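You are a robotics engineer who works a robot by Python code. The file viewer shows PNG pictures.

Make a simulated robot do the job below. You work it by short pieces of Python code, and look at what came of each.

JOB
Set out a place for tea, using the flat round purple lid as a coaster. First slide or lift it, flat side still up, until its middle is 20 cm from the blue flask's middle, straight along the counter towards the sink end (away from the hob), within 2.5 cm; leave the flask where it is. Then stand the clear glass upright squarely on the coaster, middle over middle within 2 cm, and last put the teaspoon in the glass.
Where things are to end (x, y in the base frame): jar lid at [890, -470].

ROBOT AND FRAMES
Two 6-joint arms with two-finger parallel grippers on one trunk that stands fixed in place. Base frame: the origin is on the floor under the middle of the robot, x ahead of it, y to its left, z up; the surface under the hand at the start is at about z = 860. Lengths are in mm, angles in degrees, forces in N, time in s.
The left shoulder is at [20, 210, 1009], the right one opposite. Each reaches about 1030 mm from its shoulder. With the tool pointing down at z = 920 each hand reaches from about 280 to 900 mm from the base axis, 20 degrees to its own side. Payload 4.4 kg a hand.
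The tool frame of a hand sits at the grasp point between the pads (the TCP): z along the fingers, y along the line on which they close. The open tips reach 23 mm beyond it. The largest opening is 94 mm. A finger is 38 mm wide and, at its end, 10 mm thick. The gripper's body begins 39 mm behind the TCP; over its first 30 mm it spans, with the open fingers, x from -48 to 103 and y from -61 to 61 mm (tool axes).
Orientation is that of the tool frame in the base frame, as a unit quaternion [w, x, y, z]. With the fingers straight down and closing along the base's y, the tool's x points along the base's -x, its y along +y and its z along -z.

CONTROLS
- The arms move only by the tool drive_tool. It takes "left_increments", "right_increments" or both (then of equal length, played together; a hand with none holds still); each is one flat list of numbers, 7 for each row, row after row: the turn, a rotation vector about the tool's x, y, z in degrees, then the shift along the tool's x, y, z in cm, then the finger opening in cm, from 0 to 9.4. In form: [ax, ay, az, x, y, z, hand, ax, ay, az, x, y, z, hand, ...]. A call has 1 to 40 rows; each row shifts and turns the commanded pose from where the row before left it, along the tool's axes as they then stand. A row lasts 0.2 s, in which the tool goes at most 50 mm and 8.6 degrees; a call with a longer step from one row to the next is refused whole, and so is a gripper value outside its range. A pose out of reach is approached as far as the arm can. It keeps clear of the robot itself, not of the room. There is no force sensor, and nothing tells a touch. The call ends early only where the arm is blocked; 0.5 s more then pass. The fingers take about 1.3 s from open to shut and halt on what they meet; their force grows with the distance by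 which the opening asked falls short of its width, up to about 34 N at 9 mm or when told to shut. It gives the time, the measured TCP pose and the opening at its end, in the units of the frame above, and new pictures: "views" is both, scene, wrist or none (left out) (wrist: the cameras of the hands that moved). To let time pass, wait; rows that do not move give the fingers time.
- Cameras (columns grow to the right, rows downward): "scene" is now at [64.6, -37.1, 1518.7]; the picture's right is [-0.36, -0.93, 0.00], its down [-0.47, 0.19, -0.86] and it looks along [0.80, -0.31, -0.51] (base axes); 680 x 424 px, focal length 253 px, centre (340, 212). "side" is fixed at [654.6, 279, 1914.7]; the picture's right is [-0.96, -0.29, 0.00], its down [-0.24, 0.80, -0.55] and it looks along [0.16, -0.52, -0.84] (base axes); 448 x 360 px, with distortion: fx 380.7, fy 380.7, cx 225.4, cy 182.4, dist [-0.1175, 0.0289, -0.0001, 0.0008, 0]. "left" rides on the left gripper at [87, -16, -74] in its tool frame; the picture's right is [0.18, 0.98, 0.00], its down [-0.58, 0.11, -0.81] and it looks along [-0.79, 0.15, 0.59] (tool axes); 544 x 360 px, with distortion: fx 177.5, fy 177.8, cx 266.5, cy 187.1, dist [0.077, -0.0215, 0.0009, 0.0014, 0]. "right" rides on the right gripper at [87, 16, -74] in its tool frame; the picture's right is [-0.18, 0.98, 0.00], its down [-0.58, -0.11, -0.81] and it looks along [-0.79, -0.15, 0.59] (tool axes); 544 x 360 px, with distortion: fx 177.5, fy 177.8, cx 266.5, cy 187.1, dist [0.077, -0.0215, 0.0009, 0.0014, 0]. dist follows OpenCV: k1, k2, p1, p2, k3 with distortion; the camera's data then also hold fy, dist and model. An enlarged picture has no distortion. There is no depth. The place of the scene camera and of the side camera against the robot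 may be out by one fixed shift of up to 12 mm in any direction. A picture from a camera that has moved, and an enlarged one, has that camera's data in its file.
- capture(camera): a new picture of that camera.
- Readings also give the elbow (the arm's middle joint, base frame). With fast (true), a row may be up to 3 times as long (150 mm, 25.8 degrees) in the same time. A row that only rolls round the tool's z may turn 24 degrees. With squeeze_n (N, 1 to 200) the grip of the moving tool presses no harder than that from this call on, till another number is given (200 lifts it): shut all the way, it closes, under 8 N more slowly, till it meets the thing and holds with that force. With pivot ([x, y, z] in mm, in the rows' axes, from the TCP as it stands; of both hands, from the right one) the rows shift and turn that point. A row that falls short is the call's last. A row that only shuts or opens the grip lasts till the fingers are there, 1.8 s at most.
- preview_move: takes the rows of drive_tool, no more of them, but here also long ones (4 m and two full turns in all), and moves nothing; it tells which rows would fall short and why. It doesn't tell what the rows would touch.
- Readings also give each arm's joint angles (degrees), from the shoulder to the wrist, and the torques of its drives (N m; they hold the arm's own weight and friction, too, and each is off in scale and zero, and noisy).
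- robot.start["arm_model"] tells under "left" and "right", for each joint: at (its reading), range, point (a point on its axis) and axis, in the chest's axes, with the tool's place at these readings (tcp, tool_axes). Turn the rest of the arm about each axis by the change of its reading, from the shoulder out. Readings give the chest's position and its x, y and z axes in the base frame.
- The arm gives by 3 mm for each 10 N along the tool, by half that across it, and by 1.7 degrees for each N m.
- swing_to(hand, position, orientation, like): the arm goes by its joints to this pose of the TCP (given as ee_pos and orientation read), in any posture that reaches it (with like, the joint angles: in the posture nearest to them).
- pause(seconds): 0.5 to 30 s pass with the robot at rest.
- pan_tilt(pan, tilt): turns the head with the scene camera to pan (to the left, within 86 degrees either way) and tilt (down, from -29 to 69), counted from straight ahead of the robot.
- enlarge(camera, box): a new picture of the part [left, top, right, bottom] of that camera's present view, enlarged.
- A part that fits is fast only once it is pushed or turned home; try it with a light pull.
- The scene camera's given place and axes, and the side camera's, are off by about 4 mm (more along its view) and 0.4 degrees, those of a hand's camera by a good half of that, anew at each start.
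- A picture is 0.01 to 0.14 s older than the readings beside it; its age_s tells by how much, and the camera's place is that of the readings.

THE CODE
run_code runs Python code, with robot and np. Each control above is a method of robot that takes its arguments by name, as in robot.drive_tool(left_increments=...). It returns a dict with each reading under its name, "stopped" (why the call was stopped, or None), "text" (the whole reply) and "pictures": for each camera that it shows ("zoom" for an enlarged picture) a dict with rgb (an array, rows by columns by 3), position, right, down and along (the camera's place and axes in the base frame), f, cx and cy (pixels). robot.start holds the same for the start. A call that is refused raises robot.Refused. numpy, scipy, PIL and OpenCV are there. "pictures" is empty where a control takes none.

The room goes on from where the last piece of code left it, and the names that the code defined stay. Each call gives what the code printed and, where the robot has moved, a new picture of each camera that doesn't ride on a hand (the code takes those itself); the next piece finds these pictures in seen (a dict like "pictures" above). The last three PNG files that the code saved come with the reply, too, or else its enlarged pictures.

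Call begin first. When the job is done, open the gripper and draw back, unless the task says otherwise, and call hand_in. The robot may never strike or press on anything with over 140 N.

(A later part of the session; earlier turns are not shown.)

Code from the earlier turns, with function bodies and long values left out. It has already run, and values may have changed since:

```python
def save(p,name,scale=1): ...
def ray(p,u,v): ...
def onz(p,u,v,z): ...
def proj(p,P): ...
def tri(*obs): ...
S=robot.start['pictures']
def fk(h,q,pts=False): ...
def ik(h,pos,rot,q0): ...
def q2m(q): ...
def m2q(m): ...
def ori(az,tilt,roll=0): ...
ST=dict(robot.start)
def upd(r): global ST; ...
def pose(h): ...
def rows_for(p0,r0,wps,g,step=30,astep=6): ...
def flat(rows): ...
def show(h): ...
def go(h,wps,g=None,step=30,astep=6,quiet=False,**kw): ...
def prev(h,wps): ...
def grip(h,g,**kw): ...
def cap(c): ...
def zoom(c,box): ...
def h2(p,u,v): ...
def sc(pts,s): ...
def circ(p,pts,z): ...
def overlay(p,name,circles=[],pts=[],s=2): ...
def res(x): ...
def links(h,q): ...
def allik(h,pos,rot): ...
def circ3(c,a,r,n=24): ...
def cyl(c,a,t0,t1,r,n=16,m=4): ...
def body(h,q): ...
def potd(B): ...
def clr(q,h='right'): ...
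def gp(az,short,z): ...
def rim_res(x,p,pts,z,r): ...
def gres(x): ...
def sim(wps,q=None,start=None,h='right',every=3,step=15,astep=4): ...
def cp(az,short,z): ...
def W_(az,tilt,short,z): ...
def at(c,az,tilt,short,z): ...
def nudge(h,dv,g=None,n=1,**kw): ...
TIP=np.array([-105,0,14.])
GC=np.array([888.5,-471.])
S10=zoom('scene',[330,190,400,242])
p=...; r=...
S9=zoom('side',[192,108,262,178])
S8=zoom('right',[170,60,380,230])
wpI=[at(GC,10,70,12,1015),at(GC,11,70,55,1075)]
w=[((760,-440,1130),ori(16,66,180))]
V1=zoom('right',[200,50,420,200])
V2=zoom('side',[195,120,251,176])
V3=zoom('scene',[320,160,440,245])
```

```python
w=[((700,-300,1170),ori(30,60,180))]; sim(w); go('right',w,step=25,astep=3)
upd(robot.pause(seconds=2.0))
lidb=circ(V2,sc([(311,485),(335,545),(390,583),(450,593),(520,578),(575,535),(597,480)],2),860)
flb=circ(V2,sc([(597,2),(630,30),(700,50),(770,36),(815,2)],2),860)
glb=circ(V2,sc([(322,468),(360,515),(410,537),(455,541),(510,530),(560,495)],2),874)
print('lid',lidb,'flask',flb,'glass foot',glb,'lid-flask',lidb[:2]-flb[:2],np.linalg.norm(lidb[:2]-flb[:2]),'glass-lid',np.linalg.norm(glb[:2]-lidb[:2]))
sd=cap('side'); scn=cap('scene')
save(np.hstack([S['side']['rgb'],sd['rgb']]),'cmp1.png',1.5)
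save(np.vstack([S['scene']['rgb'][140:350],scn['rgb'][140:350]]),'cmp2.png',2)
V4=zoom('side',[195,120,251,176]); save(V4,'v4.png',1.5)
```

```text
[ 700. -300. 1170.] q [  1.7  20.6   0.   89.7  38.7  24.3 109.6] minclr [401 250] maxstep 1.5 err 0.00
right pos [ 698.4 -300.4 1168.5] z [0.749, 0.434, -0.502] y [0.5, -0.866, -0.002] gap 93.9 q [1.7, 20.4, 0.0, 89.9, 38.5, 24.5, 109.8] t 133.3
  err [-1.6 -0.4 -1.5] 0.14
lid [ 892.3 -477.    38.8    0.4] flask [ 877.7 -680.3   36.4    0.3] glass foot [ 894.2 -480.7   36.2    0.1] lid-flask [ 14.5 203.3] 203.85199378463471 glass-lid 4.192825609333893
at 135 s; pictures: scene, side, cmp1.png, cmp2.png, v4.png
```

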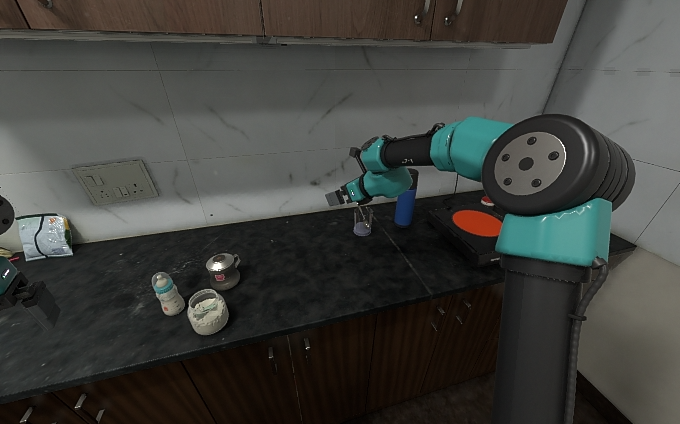

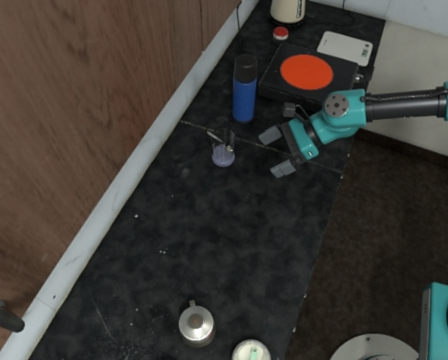

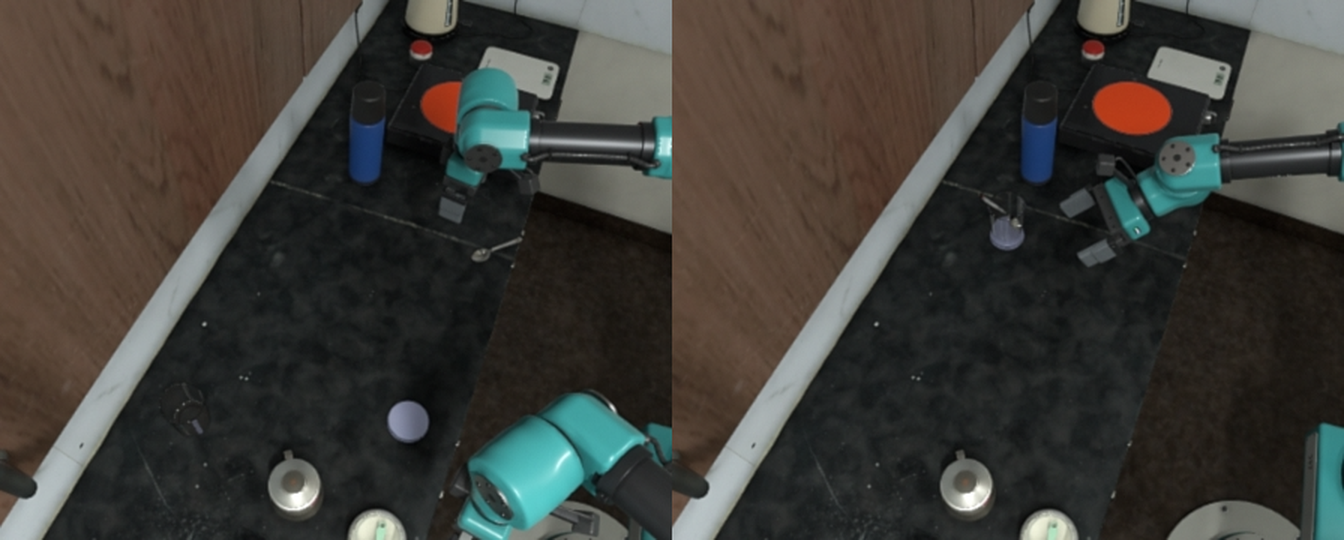

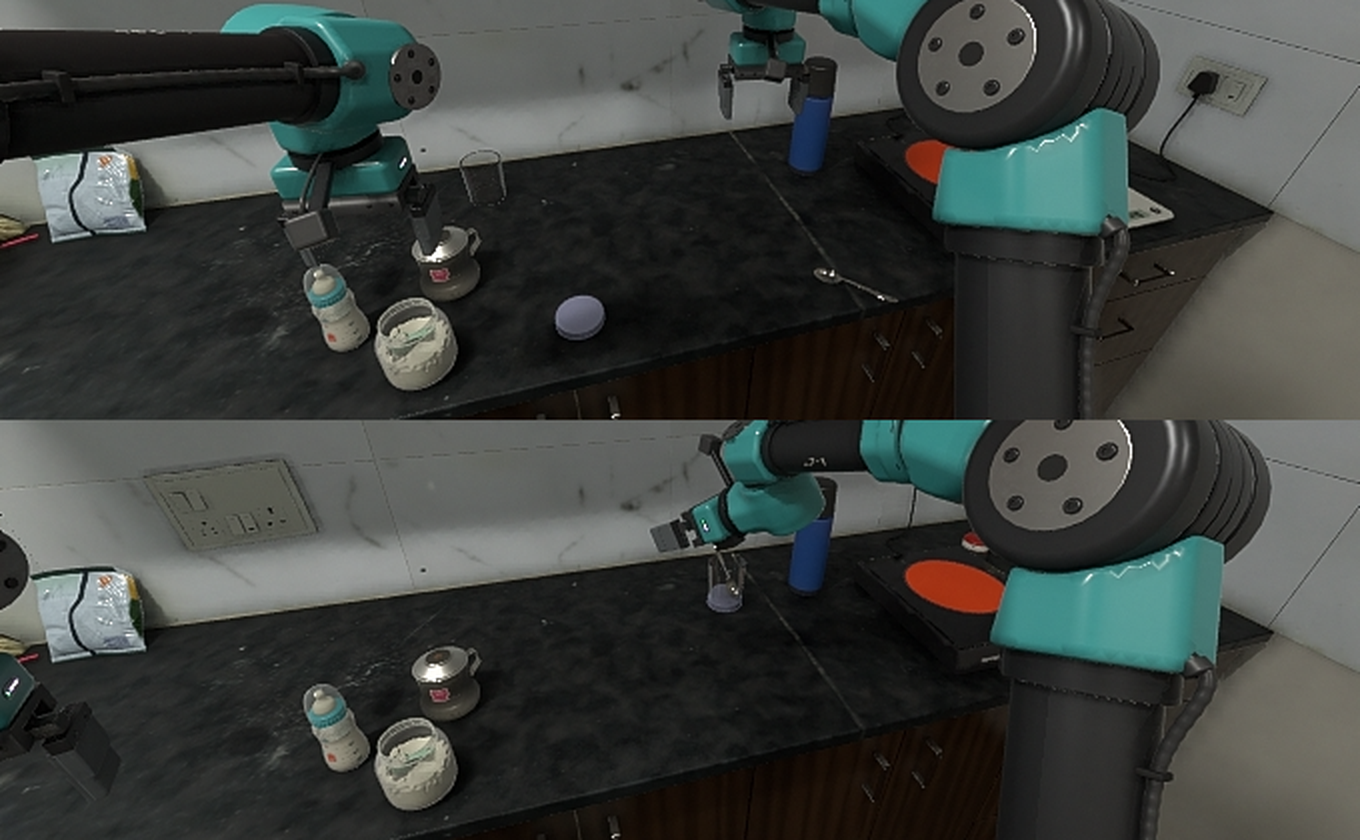

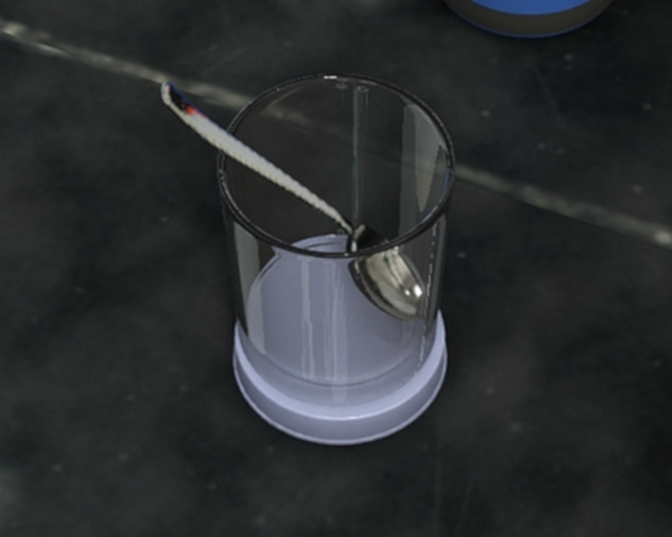

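Request:
hand_in()

```text
Handed in.
```

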